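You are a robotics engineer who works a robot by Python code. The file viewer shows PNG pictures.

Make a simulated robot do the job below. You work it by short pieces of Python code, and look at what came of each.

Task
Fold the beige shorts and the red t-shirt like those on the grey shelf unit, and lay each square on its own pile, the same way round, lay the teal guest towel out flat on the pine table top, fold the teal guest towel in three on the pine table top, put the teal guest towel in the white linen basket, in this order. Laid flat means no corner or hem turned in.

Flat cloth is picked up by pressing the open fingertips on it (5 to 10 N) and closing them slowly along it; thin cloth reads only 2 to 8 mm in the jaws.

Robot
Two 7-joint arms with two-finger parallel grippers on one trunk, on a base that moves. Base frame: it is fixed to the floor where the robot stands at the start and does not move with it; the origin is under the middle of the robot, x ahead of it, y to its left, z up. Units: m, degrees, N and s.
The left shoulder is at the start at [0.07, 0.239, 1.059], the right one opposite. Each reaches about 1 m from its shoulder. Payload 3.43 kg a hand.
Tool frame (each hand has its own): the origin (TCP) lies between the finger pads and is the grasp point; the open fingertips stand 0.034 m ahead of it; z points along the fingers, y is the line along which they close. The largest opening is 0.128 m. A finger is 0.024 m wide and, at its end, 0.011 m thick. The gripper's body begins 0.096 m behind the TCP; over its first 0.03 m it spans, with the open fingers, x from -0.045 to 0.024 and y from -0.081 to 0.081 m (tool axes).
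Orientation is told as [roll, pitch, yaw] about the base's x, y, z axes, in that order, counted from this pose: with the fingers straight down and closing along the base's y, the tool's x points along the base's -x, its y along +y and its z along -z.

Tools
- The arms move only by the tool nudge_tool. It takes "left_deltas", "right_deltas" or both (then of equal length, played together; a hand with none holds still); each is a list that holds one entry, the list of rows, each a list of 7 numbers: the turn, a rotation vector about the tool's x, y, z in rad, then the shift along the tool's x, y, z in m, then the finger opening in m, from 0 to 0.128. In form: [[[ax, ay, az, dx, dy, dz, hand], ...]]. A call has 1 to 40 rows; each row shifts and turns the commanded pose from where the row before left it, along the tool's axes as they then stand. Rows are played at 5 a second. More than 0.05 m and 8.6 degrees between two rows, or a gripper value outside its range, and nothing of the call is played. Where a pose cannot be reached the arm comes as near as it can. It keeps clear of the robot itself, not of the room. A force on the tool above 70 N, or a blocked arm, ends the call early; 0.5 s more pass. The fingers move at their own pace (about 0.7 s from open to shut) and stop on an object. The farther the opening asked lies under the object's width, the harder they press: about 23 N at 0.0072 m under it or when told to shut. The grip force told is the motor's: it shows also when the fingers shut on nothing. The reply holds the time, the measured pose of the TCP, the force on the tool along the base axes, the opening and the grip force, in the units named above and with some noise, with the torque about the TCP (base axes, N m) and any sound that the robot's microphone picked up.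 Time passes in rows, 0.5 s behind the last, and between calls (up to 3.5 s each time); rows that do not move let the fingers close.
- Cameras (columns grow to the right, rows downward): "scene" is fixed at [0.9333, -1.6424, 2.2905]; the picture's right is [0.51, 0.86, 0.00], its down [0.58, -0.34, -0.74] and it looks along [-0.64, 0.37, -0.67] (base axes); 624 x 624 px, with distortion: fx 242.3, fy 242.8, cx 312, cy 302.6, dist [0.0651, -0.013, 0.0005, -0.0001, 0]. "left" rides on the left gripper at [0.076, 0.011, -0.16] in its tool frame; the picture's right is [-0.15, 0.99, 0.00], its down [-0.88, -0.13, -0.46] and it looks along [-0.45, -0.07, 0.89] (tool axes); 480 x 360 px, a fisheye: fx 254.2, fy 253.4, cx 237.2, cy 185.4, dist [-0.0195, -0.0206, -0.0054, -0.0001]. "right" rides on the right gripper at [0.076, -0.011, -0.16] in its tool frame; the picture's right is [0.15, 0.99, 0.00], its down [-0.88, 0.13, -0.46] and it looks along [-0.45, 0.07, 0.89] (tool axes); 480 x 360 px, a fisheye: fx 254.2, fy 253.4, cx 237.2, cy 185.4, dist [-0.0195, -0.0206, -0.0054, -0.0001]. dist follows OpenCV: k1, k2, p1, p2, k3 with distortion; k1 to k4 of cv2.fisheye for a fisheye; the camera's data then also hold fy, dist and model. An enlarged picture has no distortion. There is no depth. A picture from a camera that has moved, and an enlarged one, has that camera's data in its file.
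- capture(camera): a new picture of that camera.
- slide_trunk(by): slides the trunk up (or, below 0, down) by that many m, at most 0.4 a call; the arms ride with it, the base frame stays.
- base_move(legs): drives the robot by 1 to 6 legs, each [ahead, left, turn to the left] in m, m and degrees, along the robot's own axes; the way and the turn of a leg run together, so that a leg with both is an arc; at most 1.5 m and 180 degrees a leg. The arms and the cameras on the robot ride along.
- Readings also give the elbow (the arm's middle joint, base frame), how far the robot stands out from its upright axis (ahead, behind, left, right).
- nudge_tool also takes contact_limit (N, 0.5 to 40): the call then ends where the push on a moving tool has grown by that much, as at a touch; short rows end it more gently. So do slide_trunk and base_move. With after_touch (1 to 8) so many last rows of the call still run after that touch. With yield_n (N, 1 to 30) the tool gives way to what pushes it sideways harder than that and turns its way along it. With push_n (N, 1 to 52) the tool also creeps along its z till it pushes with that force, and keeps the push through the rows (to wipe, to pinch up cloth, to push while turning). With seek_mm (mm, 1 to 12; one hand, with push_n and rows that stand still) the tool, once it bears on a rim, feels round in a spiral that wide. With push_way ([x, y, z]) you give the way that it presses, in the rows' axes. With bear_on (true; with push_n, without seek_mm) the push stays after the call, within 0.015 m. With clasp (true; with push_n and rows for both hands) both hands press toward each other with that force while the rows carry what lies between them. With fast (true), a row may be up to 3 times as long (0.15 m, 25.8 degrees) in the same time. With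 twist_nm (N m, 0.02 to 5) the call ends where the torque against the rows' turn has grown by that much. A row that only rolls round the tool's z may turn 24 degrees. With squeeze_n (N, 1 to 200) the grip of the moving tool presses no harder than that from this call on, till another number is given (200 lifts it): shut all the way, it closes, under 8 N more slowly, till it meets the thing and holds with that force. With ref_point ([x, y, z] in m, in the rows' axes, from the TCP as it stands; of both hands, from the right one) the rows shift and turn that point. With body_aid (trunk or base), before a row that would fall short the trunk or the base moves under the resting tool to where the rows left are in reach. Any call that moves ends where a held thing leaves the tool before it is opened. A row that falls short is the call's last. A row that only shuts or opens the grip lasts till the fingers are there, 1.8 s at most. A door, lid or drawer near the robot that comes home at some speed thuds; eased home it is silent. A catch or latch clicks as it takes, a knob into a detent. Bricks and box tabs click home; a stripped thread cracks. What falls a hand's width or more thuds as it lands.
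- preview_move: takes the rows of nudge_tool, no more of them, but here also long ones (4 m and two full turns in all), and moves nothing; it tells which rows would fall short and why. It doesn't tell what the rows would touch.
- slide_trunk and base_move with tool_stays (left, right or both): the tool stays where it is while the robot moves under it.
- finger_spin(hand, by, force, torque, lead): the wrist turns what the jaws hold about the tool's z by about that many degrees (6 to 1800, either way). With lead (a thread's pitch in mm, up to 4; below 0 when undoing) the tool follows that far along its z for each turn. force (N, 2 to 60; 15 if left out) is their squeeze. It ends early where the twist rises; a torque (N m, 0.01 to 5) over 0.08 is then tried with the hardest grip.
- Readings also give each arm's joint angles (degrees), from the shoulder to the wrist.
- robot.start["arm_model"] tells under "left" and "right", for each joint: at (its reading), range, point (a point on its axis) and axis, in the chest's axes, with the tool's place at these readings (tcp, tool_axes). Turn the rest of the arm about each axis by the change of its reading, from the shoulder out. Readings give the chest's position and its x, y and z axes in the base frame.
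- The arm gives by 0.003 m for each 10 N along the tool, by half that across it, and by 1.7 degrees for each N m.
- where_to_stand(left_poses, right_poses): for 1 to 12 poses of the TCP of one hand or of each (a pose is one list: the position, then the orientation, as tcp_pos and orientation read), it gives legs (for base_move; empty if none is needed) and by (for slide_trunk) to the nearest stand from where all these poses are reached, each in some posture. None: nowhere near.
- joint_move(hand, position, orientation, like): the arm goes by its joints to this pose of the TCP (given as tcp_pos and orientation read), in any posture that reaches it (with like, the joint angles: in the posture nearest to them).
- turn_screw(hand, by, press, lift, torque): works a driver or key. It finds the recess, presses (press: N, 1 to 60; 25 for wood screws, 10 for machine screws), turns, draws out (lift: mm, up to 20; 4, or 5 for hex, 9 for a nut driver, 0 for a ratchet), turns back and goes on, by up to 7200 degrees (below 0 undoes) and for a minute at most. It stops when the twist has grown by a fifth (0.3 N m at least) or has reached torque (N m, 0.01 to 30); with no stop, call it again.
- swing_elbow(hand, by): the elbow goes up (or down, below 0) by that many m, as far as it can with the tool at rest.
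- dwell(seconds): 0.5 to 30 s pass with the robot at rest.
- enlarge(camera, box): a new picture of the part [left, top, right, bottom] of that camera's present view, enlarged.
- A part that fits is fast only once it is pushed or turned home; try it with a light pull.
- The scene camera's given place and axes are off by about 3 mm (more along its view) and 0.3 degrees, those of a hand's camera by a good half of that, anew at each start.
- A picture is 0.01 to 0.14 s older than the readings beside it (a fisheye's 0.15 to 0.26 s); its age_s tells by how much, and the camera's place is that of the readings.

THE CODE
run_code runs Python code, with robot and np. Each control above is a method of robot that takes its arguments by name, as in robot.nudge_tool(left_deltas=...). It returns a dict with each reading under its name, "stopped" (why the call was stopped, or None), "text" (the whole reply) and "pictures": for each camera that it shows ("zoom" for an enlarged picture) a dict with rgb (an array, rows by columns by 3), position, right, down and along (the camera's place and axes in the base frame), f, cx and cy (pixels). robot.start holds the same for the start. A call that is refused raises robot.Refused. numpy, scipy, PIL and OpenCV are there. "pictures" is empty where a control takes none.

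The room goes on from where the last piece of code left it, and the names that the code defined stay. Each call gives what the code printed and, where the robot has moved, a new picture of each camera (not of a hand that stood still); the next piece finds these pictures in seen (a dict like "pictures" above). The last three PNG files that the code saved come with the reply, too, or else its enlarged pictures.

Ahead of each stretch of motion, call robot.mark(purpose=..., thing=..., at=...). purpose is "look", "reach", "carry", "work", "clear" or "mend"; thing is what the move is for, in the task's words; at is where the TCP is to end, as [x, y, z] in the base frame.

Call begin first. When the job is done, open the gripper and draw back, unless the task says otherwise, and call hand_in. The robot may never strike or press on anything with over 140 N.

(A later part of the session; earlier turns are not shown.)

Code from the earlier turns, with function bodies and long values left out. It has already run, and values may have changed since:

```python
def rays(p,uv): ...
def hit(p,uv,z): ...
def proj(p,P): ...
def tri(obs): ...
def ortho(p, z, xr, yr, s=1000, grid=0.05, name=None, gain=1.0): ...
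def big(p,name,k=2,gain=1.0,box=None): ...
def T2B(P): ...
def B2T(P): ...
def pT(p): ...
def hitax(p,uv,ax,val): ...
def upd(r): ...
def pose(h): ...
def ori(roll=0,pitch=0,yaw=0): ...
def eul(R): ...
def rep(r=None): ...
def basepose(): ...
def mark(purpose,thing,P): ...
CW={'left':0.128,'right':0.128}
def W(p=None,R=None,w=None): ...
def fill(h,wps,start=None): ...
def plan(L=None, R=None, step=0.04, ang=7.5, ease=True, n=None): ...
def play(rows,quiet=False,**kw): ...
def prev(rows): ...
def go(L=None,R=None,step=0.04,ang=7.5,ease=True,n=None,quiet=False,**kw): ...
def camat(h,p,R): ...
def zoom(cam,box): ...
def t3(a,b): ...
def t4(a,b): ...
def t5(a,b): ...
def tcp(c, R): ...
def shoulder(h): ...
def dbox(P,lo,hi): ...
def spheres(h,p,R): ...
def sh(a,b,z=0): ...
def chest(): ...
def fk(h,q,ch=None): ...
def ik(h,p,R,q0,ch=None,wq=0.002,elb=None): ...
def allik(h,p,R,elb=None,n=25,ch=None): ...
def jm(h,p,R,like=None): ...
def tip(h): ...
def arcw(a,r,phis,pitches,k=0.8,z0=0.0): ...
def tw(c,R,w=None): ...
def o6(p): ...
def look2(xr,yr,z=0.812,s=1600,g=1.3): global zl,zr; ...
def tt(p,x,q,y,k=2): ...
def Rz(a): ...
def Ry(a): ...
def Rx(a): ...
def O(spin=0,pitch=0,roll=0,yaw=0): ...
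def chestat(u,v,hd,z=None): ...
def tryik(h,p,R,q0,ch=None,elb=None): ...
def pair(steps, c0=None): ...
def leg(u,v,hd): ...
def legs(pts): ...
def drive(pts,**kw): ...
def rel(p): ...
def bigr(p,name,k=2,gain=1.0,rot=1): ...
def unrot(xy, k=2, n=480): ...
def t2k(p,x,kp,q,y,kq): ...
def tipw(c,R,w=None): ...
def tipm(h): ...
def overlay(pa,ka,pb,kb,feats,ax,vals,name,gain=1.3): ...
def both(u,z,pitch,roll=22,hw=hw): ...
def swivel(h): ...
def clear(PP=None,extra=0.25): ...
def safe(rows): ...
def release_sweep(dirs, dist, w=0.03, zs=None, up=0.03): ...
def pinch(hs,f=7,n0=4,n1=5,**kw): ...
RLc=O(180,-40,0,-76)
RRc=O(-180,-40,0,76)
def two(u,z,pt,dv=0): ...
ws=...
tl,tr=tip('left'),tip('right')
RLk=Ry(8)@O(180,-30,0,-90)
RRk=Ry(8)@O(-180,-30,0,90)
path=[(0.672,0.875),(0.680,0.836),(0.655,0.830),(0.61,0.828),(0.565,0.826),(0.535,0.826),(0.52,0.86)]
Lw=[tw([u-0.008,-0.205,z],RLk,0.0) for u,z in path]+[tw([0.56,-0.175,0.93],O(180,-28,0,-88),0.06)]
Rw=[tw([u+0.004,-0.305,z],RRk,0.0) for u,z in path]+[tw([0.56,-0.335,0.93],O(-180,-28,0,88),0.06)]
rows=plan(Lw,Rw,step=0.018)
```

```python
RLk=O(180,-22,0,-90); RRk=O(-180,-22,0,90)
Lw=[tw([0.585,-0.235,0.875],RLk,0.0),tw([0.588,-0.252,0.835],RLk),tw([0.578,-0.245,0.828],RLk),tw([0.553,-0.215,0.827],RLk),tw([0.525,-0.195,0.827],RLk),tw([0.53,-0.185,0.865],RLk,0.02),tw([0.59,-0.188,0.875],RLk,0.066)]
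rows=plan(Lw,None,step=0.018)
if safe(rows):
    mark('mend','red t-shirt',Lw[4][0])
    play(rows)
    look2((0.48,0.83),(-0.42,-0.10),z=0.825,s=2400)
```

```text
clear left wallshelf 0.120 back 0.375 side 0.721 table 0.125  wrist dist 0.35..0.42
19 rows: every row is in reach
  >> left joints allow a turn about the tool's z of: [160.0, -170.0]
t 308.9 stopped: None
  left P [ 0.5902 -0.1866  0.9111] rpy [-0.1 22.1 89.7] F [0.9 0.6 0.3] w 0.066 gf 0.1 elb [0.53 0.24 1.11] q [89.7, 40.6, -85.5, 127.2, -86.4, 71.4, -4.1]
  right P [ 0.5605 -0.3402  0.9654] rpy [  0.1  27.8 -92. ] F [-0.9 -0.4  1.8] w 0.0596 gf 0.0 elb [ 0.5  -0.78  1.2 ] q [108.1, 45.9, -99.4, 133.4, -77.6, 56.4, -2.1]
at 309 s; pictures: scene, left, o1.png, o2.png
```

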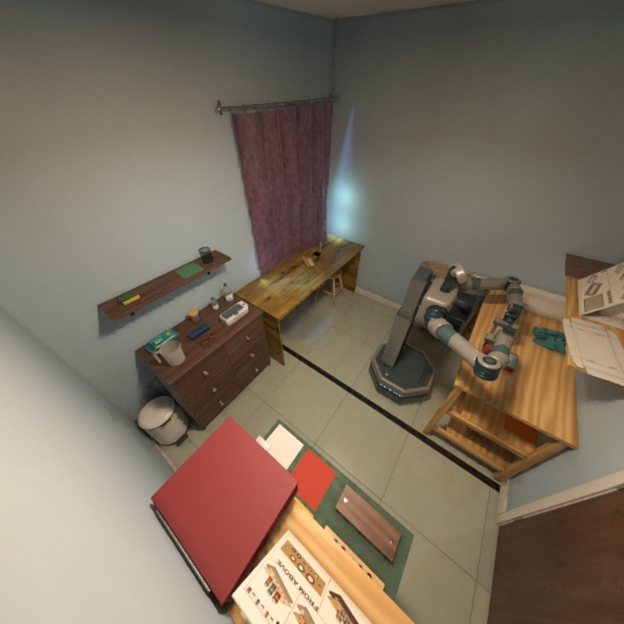

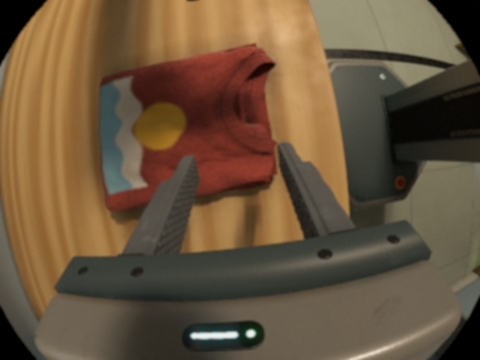

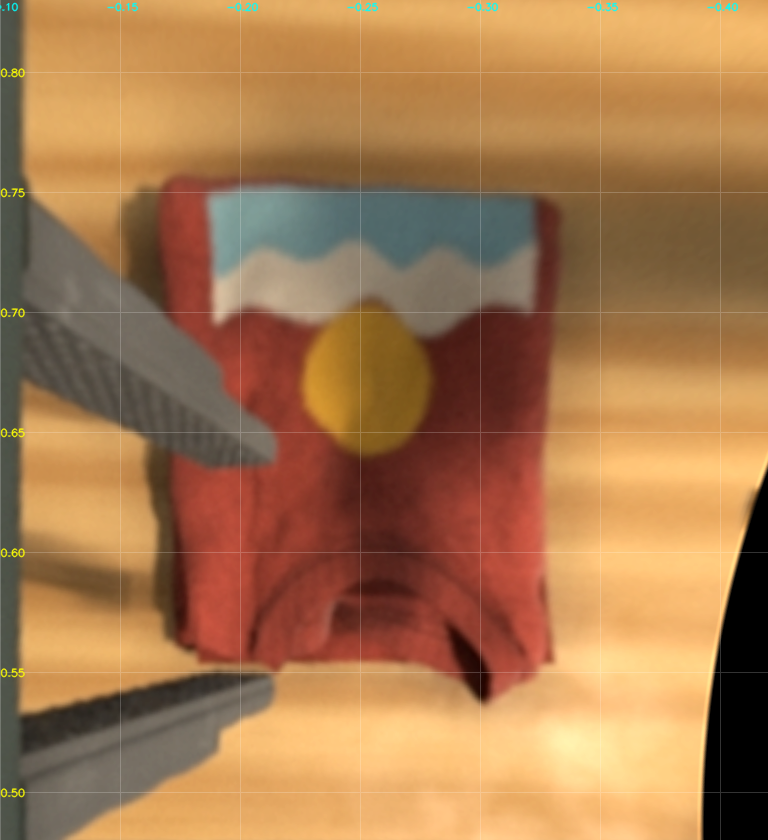

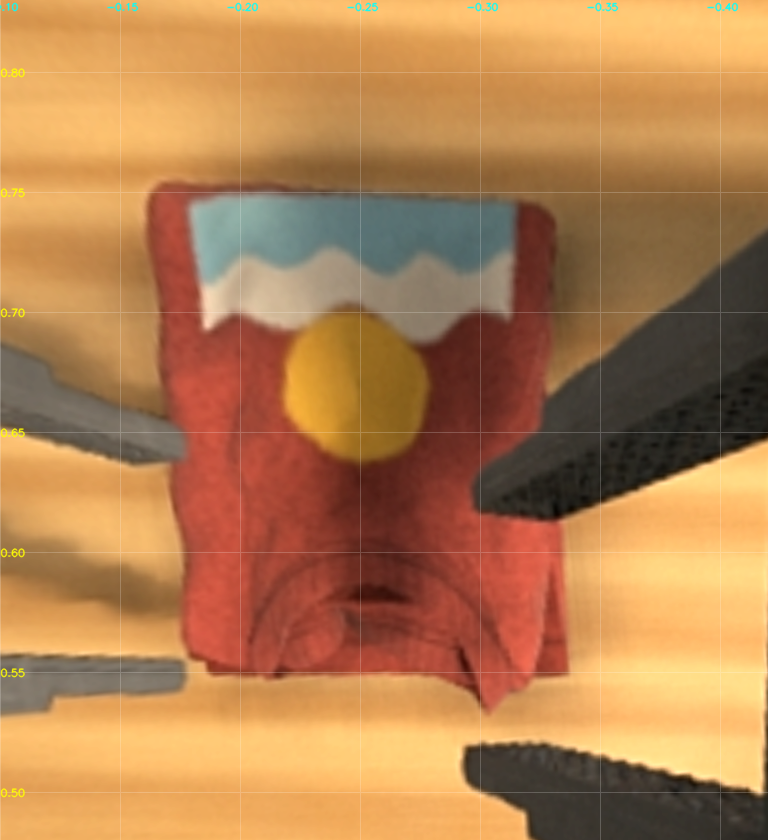

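```python
cl=np.array([0.600,-0.193,0.816]); cr=np.array([0.600,-0.312,0.816])
rows=plan([tw(cl+[0,0.002,0.03],RLk,0.068),tw(cl,RLk)],[tw(cr+[0,-0.002,0.04],RRk,0.068),tw(cr,RRk)],step=0.025)
if safe(rows):
    mark('reach','red t-shirt',tcp(cr,RRk))
    play(rows,quiet=True)
    pinch(['left','right'],f=9,n0=6,n1=8); print(tip('left'),tip('right'))
    a=zoom('right',[130,30,370,240]); big(a,'a.png',2.0,1.5)
    b=zoom('left',[100,30,340,240]); big(b,'b.png',2.0,1.5)
```

```text
clear left wallshelf 0.117 back 0.365 side 0.760 table 0.114  wrist dist 0.41..0.42
 clear right wallshelf 0.115 back 0.365 side 1.001 table 0.114  wrist dist 0.38..0.42
7 rows: every row is in reach
  >> left joints allow a turn about the tool's z of: [160.0, -170.0] | right joints allow a turn about the tool's z of: [170.0, -160.0]
  >> left joints allow a turn about the tool's z of: [160.0, -180.0] | right joints allow a turn about the tool's z of: [170.0, -170.0]
t 320.1 stopped: None
  left P [ 0.6008 -0.1913  0.8445] rpy [-0.1 22.1 90.2] F [1.8 0.5 9.3] w 0.0099 gf 23.2 elb [0.53 0.23 1.07] q [83.7, 39.7, -89.5, 124.9, -94.4, 67.8, -5.1]
  right P [ 0.6    -0.3139  0.8442] rpy [ -0.4  22.1 -90.1] F [-1.1  0.2  8.9] w 0.008 gf 6.5 elb [ 0.55 -0.73  1.15] q [98.1, 36.5, -107.7, 124.4, -90.3, 53.6, -3.3]
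[ 0.6009 -0.1929  0.8085] [ 0.5997 -0.3122  0.8082]
at 320 s; pictures: scene, right, left, a.png, b.png
```

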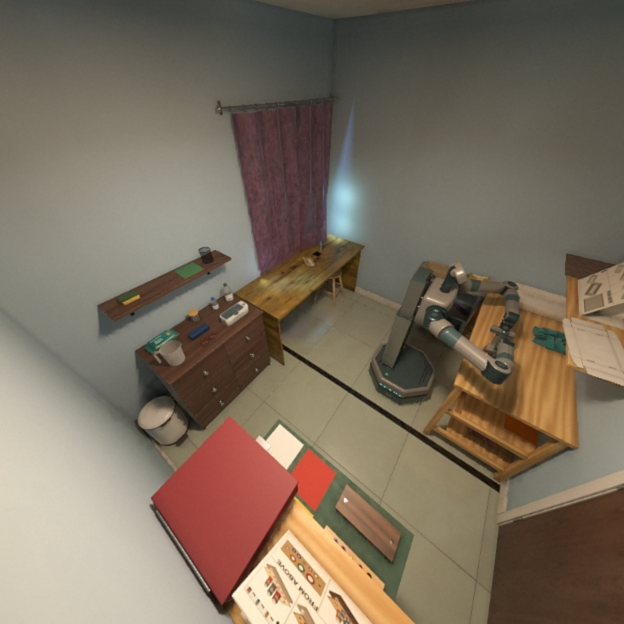

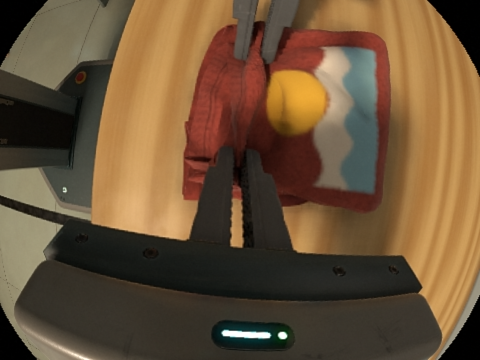

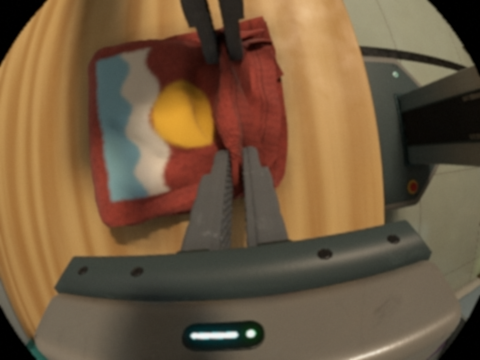

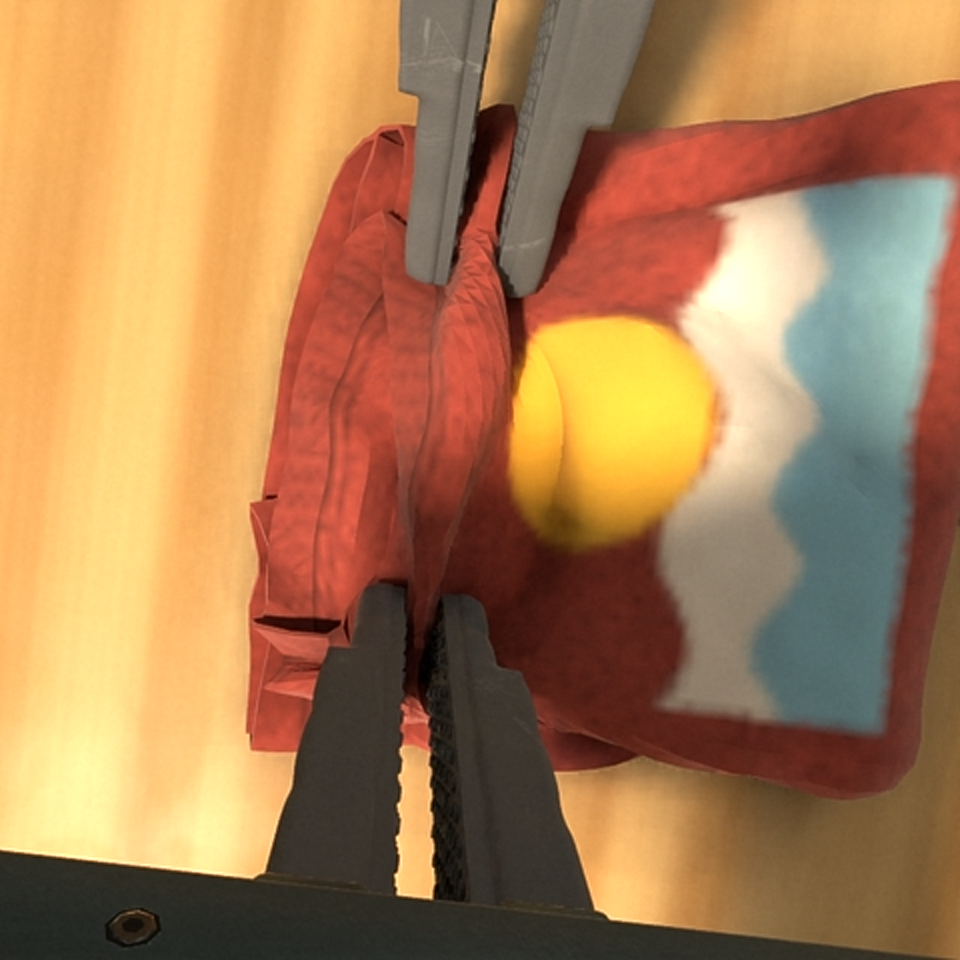

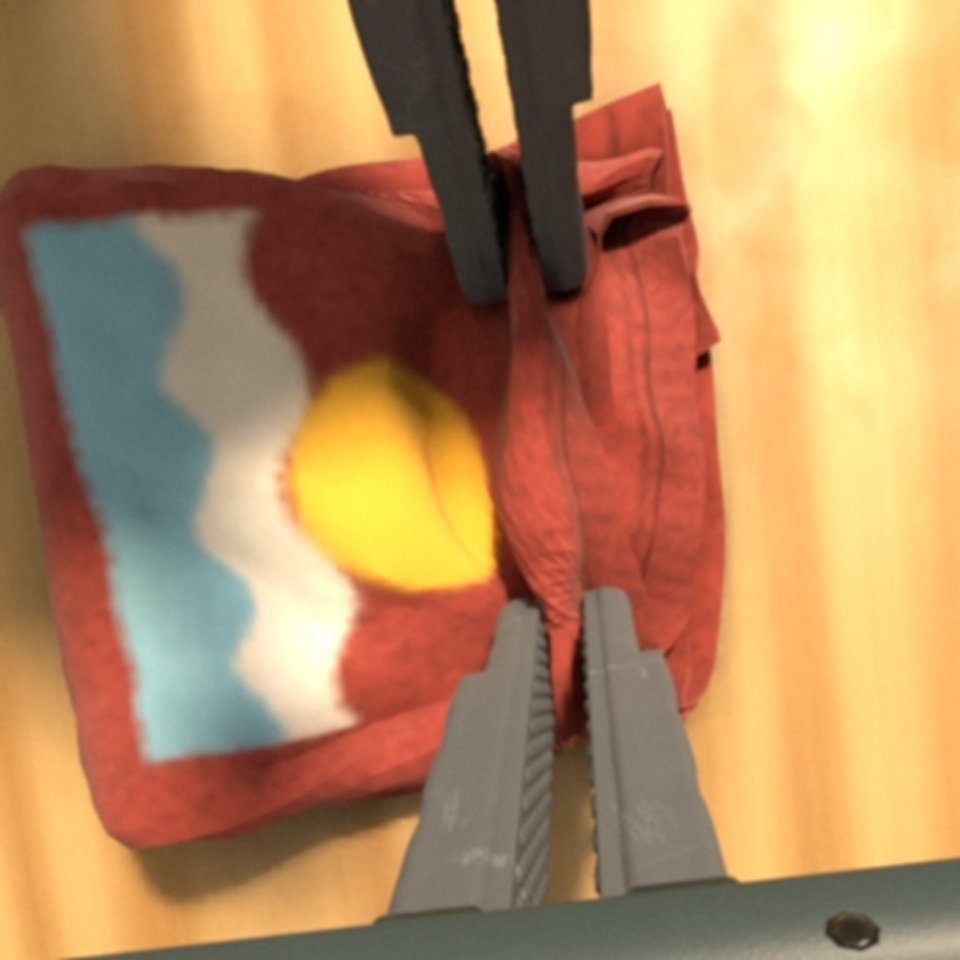

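```python
import inspect
rep()
```

```text
t 320.1 stopped: None
  left P [ 0.6008 -0.1913  0.8445] rpy [-0.1 22.1 90.2] F [1.8 0.5 9.3] w 0.0099 gf 23.2 elb [0.53 0.23 1.07] q [83.7, 39.7, -89.5, 124.9, -94.4, 67.8, -5.1]
  right P [ 0.6    -0.3139  0.8442] rpy [ -0.4  22.1 -90.1] F [-1.1  0.2  8.9] w 0.008 gf 6.5 elb [ 0.55 -0.73  1.15] q [98.1, 36.5, -107.7, 124.4, -90.3, 53.6, -3.3]
at 320 s; pictures: none, as the robot has not moved
```

```python
zl=pT(robot.capture(camera='left')['pictures']['left']); zr=pT(robot.capture(camera='right')['pictures']['right'])
big(zl,'a.png',2,1.3); big(zr,'b.png',2,1.3)
z=zoom('scene',[400,240,600,440]); big(z,'c.png',1.5)
```

```text
at 320 s; pictures: a.png, b.png, c.png
```

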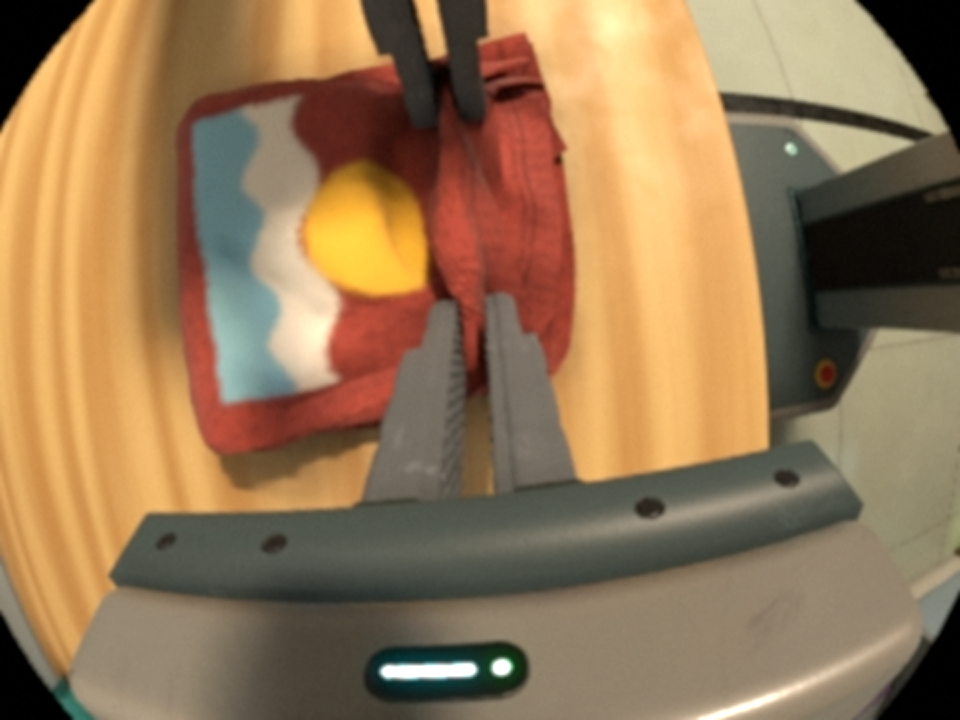

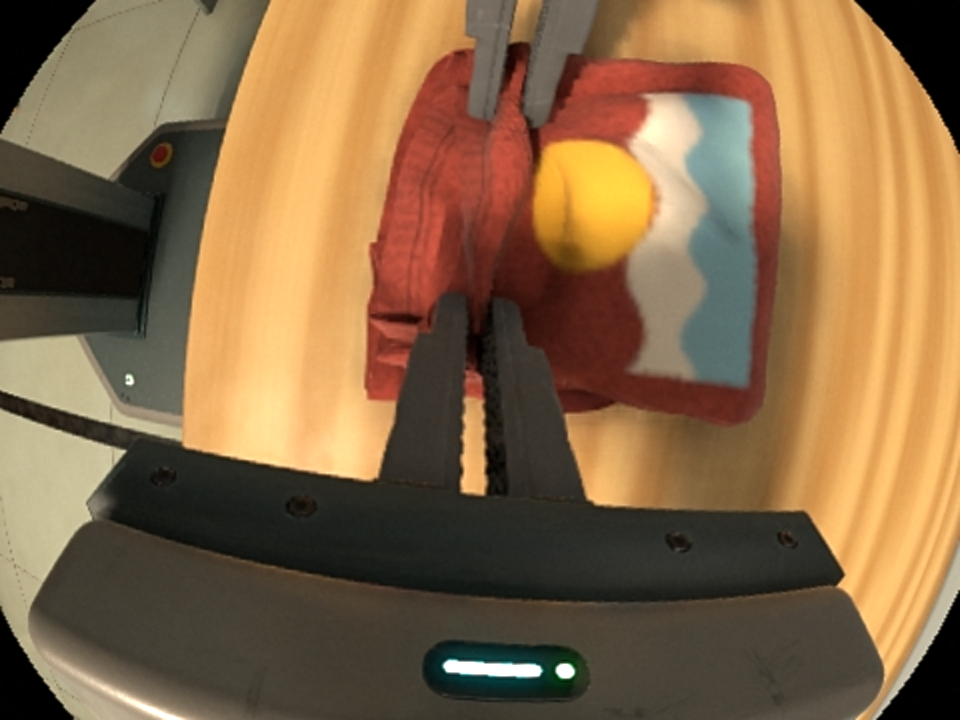

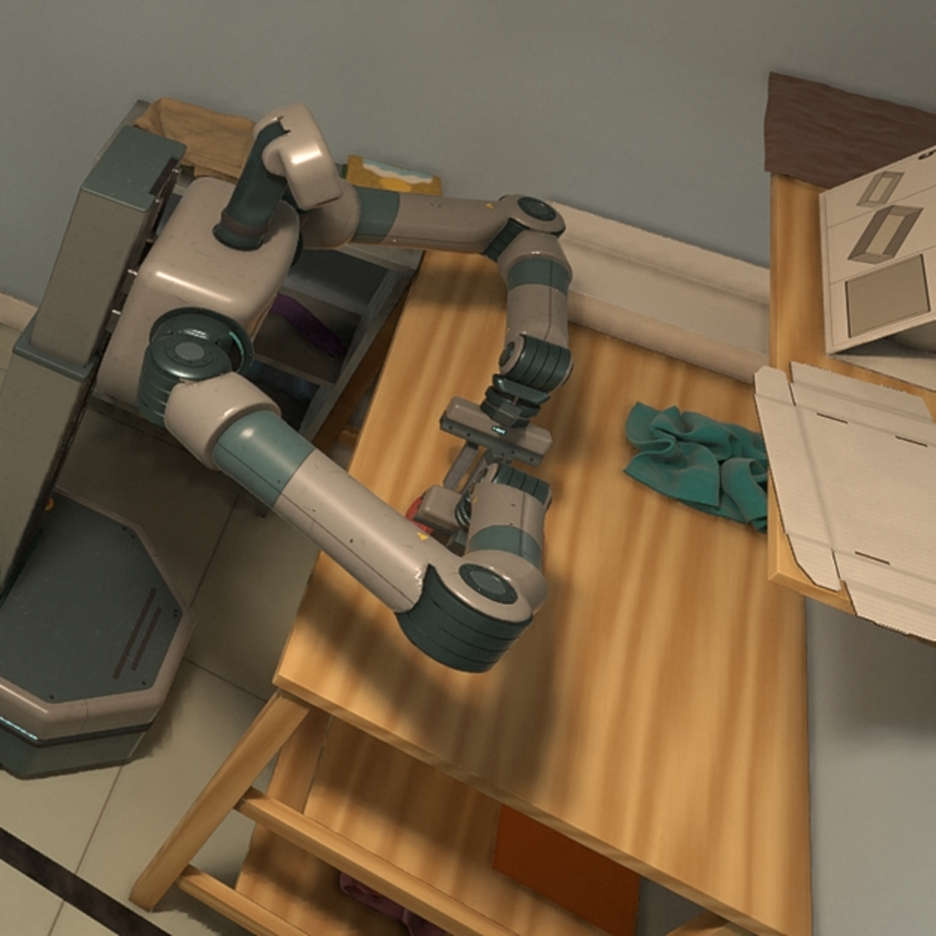

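```python
c0=(tip('left')+tip('right'))/2; print(c0)
L,R=pair([(c0+[0.0,0,0.02],np.eye(3)),(c0+[0.012,0,0.075],np.eye(3))])
rows=plan(L,R,step=0.012)
if safe(rows):
    mark('carry','red t-shirt',c0+[0.012,0,0.11]); play(rows)
    zl=pT(robot.capture(camera='left')['pictures']['left']); zr=pT(robot.capture(camera='right')['pictures']['right'])
    big(zl,'a.png',2,1.3); big(zr,'b.png',2,1.3)
    z=zoom('scene',[465,320,585,420]); big(z,'c.png',1.2)
```

```text
[ 0.6003 -0.2526  0.8083]
 clear left wallshelf 0.097 back 0.353 side 0.764 table 0.106  wrist dist 0.42..0.43
 clear right wallshelf 0.095 back 0.352 side 1.002 table 0.106  wrist dist 0.42..0.44
8 rows: every row is in reach
  >> left joints allow a turn about the tool's z of: [160.0, -180.0] | right joints allow a turn about the tool's z of: [210.0, -160.0]
t 322.7 stopped: None
  left P [ 0.6123 -0.192   0.9165] rpy [ 0.1 21.9 90.3] F [ 1.1  1.1 -0.2] w 0.0093 gf 22.0 elb [0.54 0.23 1.11] q [89.9, 39.0, -84.6, 123.0, -85.1, 72.7, -6.1]
  right P [ 0.6115 -0.3138  0.9165] rpy [ -0.5  21.9 -90.1] F [-0.9 -0.1  1.2] w 0.0075 gf 5.9 elb [ 0.54 -0.73  1.19] q [104.5, 36.9, -103.1, 122.7, -79.7, 58.4, -7.0]
at 323 s; pictures: scene, right, left, a.png, b.png, c.png
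```

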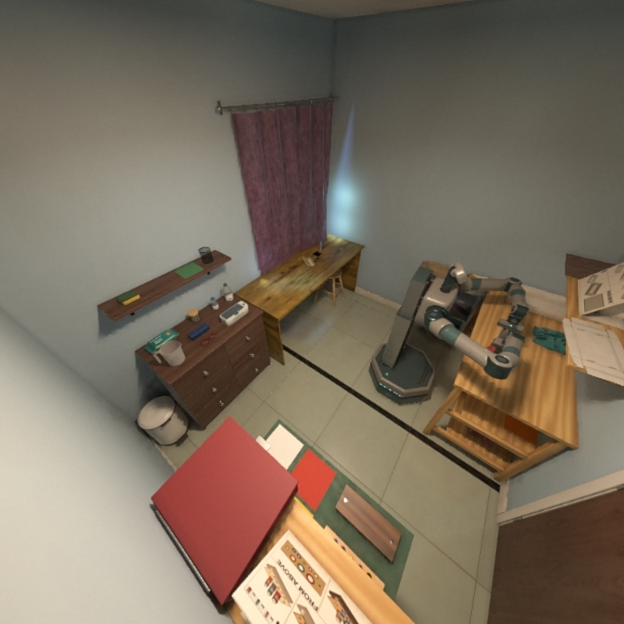

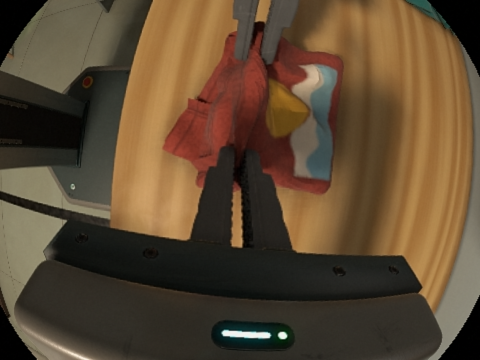

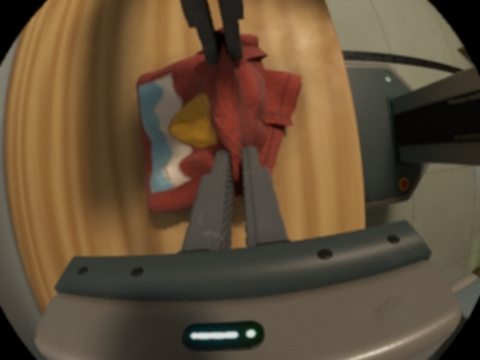

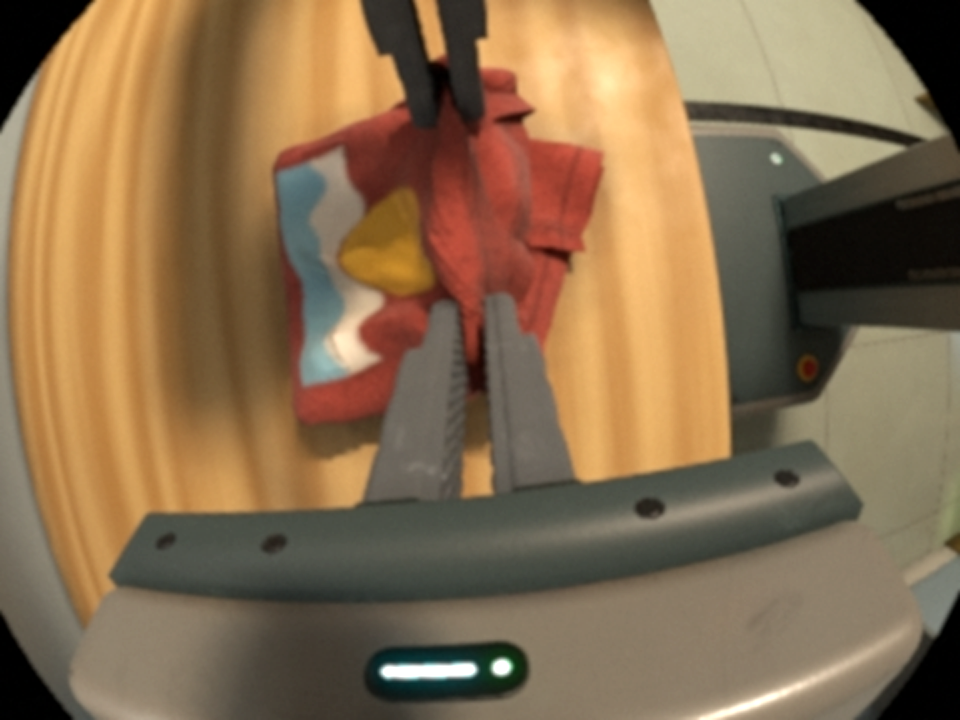

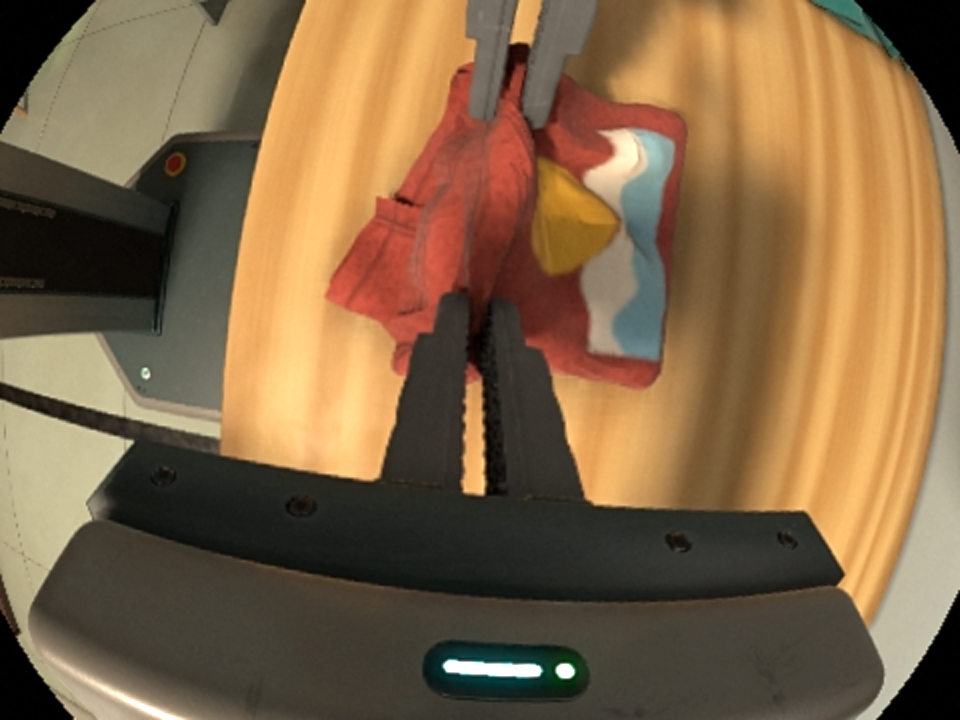

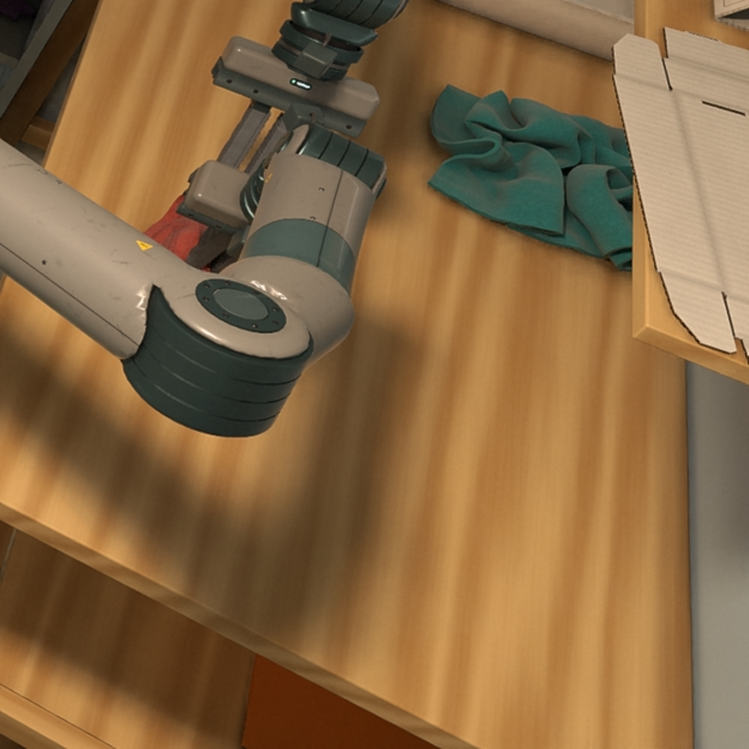

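```python
za=zoom('left',[130,20,320,220]); zb=zoom('right',[150,10,350,210])
big(za,'a.png',1.4,1.4); big(zb,'b.png',1.4,1.4)
print(za['rgb'].shape, zb['rgb'].shape)
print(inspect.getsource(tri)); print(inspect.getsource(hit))
for a,b in [((602,152),(328,296)),((584,250),(377,198)),((275,163),(659,382)),((298,415),(686,118))]:
    print(tri(zl,(a[0]/2,a[1]/2),zr,(b[0]/2,b[1]/2)))
```

```text
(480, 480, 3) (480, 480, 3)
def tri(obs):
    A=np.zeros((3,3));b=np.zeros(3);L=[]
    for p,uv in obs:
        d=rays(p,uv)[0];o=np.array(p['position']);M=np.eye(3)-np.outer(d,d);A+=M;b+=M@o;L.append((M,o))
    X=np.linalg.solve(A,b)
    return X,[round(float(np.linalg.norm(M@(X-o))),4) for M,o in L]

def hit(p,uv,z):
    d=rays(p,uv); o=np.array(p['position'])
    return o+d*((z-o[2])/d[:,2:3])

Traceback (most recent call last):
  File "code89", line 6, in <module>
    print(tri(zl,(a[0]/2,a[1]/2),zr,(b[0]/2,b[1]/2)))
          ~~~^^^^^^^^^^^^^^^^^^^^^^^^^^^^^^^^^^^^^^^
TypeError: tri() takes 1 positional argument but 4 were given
at 323 s; pictures: a.png, b.png
```

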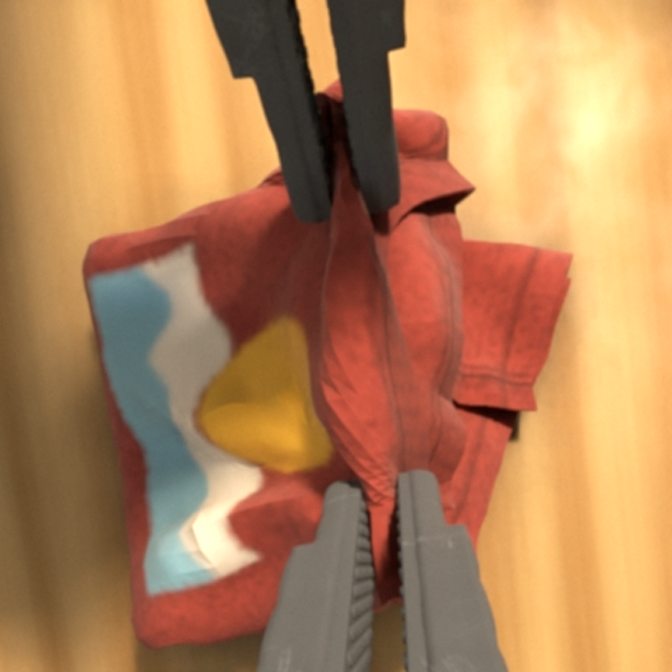

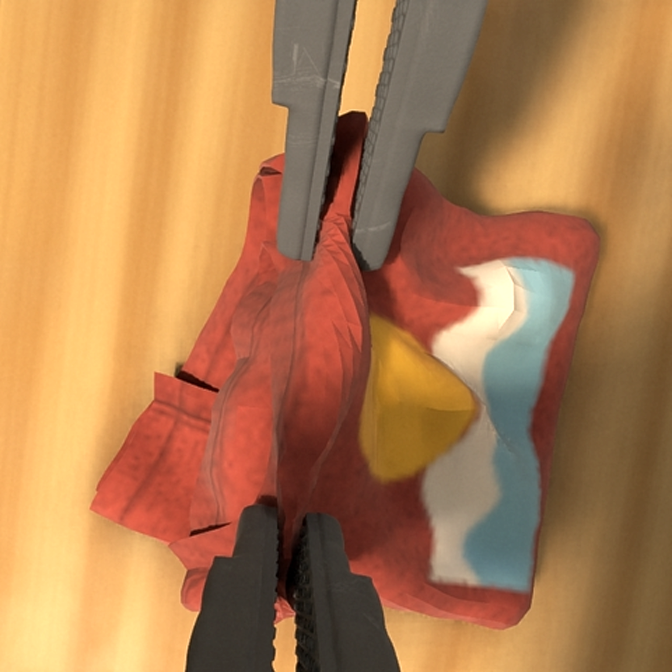

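```python
for nm,a,b in [('hem corner R',(571,254),(90,507)),('side panel end',(537,409),(154,372)),('fold R',(88,248),(525,622)),('fold L',(140,640),(597,222)),('print FR',(90,278),(530,592)),('print FL',(147,593),(573,262)),('sleeve tip',(474,189),(168,542))]:
    print(nm,tri([(za,(a[0]/1.4,a[1]/1.4)),(zb,(b[0]/1.4,b[1]/1.4))]))
print(tip('left'),tip('right'))
```

```text
hem corner R (array([ 0.5283, -0.2965,  0.8097]), [0.0002, 0.0002])
side panel end (array([ 0.5498, -0.2371,  0.8158]), [0.0005, 0.0005])
fold R (array([ 0.716 , -0.3194,  0.8322]), [0.0022, 0.0022])
fold L (array([ 0.7092, -0.1697,  0.8544]), [0.0005, 0.0005])
print FR (array([ 0.7148, -0.3066,  0.8361]), [0.0016, 0.0016])
print FL (array([ 0.7014, -0.1869,  0.8587]), [0.0001, 0.0001])
sleeve tip (array([ 0.5698, -0.3062,  0.8575]), [0.0003, 0.0003])
[ 0.6123 -0.1936  0.8805] [ 0.6112 -0.3122  0.8805]
at 323 s; pictures: none, as the robot has not moved
```

```python
c1=np.array([0.616,-0.2526+0.022,0.811])
L,R=pair([(c1+[0,-0.006,0.025],np.eye(3)),(c1,np.eye(3))])
rows=plan(L,R,step=0.014)
if safe(rows):
    mark('mend','red t-shirt',c1+[0,0,0.036]); play(rows)
    za=zoom('left',[70,0,320,250]); zb=zoom('right',[140,0,400,260])
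    big(za,'a.png',1.6,1.4); big(zb,'b.png',1.6,1.4)
```

```text
clear left wallshelf 0.097 back 0.348 side 0.744 table 0.109  wrist dist 0.43..0.43
 clear right wallshelf 0.096 back 0.348 side 0.979 table 0.109  wrist dist 0.44..0.45
7 rows: every row is in reach
  >> left joints allow a turn about the tool's z of: [160.0, -180.0] | right joints allow a turn about the tool's z of: [170.0, -160.0]
t 324.6 stopped: None
  left P [ 0.6163 -0.1698  0.8488] rpy [-0.3 22.  90.1] F [ 1.2 -0.7  5.8] w 0.0095 gf 22.4 elb [0.52 0.24 1.07] q [83.5, 42.2, -88.4, 123.0, -92.3, 68.5, -10.0]
  right P [ 0.6158 -0.2912  0.8474] rpy [ -0.5  22.  -90.1] F [-1.   0.3  4.4] w 0.0075 gf 5.3 elb [ 0.56 -0.7   1.15] q [97.5, 33.1, -106.3, 120.6, -89.1, 54.3, -3.8]
at 325 s; pictures: scene, right, left, a.png, b.png
```

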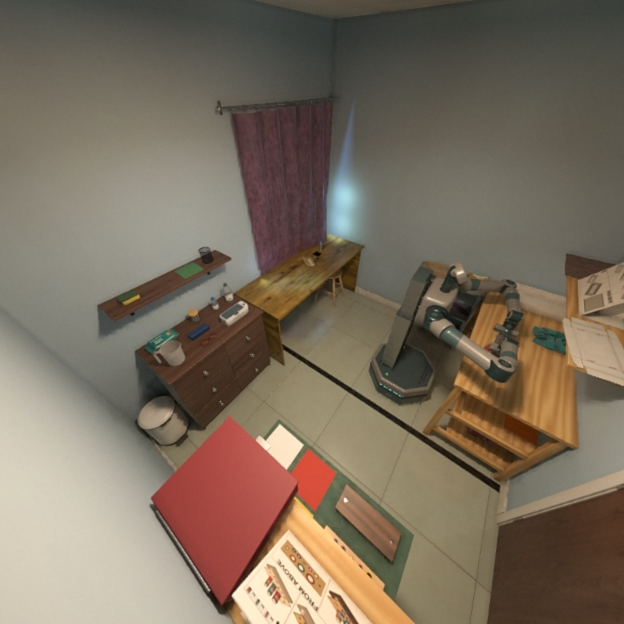

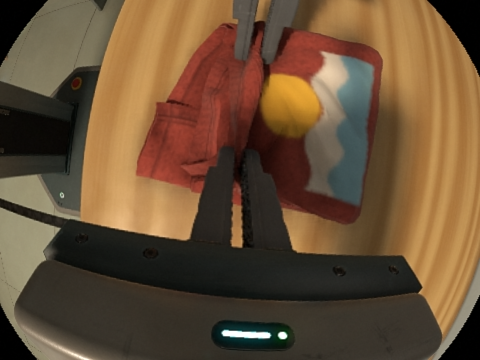

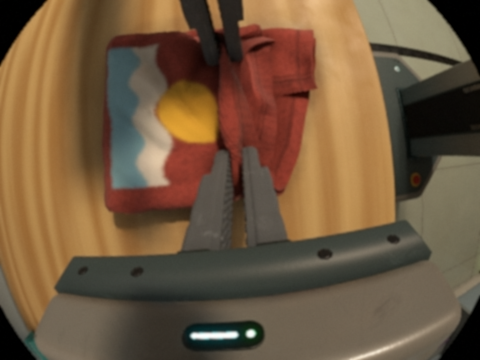

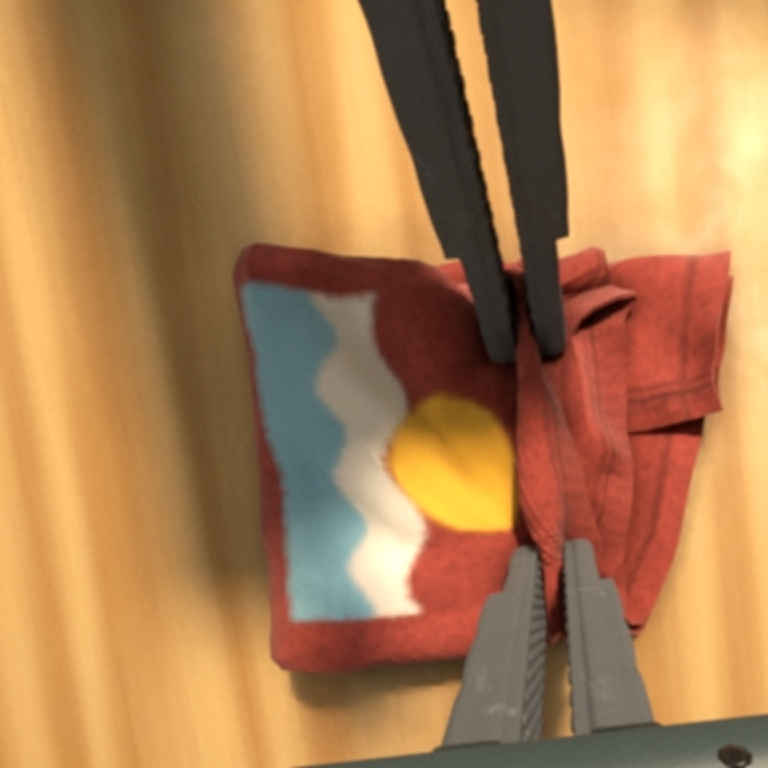

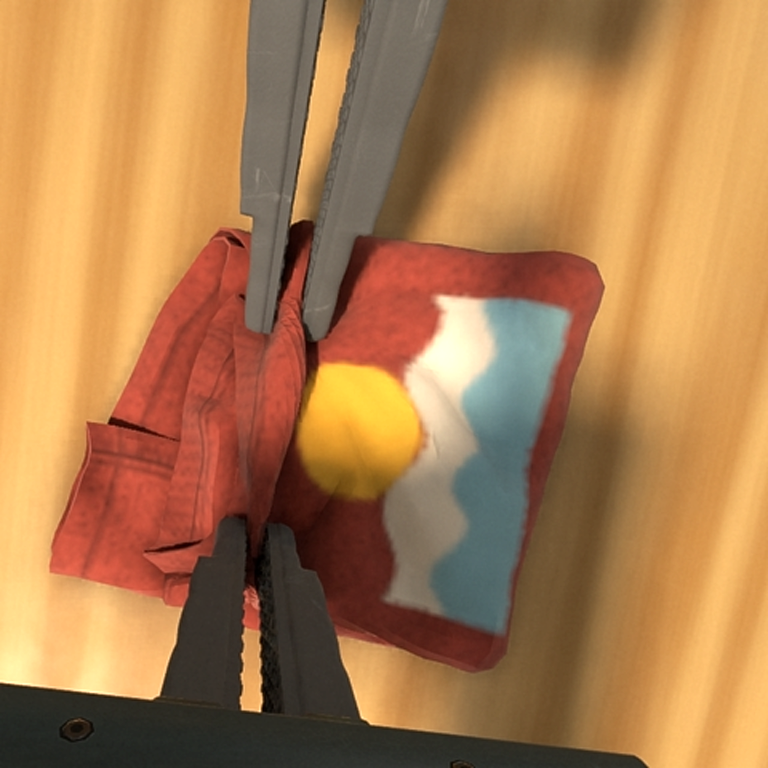

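```python
for nm,a,b in [('hem corner R',(731,253),(51,571)),('side panel end',(721,410),(87,422)),('shoulder R',(604,250),(166,600)),('print FR',(240,284),(503,633)),('print FL',(290,620),(570,308)),('tip',(634,291),(144,552))]:
    print(nm,tri([(za,(a[0]/1.6,a[1]/1.6)),(zb,(b[0]/1.6,b[1]/1.6))]))
ortho(za,0.812,(0.48,0.80),(-0.36,-0.10),s=2400,name='o1.png',gain=1.4);ortho(zb,0.812,(0.48,0.80),(-0.36,-0.10),s=2400,name='o2.png',gain=1.4);
```

```text
hem corner R (array([ 0.5278, -0.3016,  0.8057]), [0.0008, 0.0008])
side panel end (array([ 0.5407, -0.237 ,  0.8166]), [0.0002, 0.0002])
shoulder R (array([ 0.5805, -0.3068,  0.8139]), [0.0013, 0.0013])
print FR (array([ 0.7137, -0.2984,  0.8465]), [0.001, 0.001])
print FL (array([ 0.718 , -0.1764,  0.8447]), [0.0004, 0.0004])
tip (array([ 0.5703, -0.2872,  0.8181]), [0.0003, 0.0003])
at 325 s; pictures: o1.png, o2.png
```

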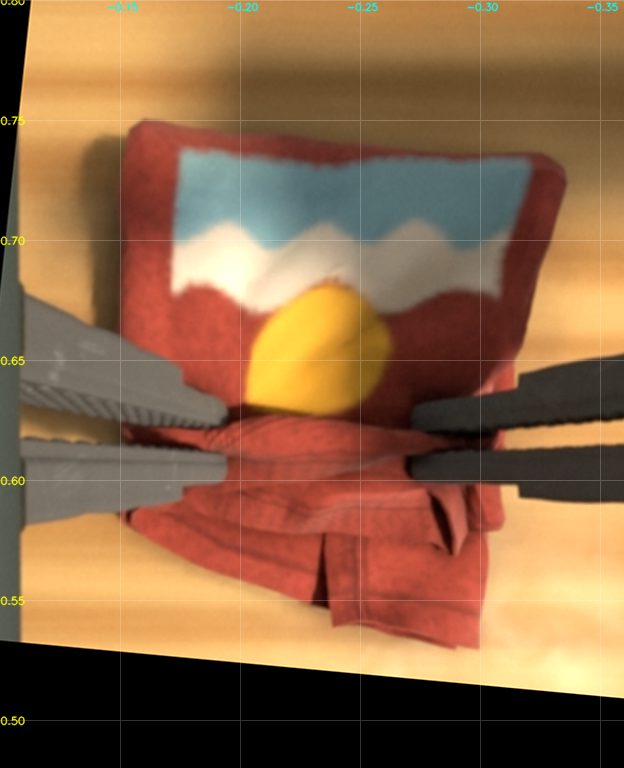

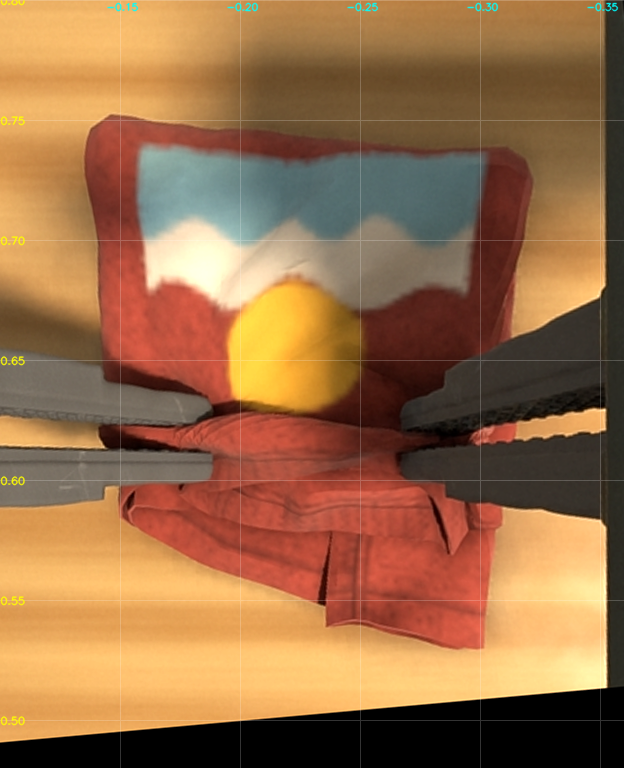

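```python
pR,RR=pose('right'); Fk=tip('right')+[0.004,0,0.0005]; print(Fk)
def farfix(F,R0_,th,w,dz=0): 
    M=Ry(th); return tw(F+M@np.array([-w/2,0,0])+[0,0,dz],M@R0_,w)
R=[farfix(Fk,RR,4,0.016,0.001),farfix(Fk,RR,9,0.045),farfix(Fk,RR,8,0.084)]
CW['right']=0.008
rows=plan(None,R,step=0.012,ang=3)
print(np.round(rows['right'],3))
if safe(rows):
    mark('mend','red t-shirt',R[-1][0]); play(rows)
    za=zoom('left',[70,0,320,250]); zb=zoom('right',[120,0,380,260])
    big(za,'a.png',1.6,1.4); big(zb,'b.png',1.6,1.4); ortho(za,0.808,(0.48,0.80),(-0.36,-0.10),s=2400,name='o1.png',gain=1.4)
```

```text
[ 0.6195 -0.2895  0.8119]
[[ 0.023  0.     0.009  0.    -0.    -0.001  0.011]
 [ 0.045  0.     0.018  0.    -0.001 -0.001  0.017]
 [ 0.045  0.     0.018  0.    -0.005 -0.     0.033]
 [ 0.029  0.     0.012 -0.    -0.008  0.     0.051]
 [-0.009 -0.    -0.004 -0.    -0.011  0.     0.073]
 [-0.005 -0.    -0.002 -0.    -0.007  0.     0.084]]
 clear right wallshelf 0.109 back 0.343 side 0.979 table 0.103  wrist dist 0.44..0.47
6 rows: every row is in reach
  >> right joints allow a turn about the tool's z of: [210.0, -160.0]
t 330.7 stopped: None
  left P [ 0.6168 -0.1695  0.8485] rpy [-0.3 22.  90.1] F [ 1.1 -0.5  5.5] w 0.0095 gf 22.4 elb [0.52 0.24 1.07] q [83.6, 42.2, -88.4, 122.9, -92.1, 68.6, -10.0]
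  right P [ 0.5834 -0.2913  0.8526] rpy [ -8.7  21.8 -93.3] F [ 0.5 -0.4  2.7] w 0.084 gf 0.1 elb [ 0.56 -0.71  1.15] q [97.4, 33.3, -105.5, 121.3, -80.6, 55.6, -5.1]
at 331 s; pictures: scene, right, a.png, b.png, o1.png
```

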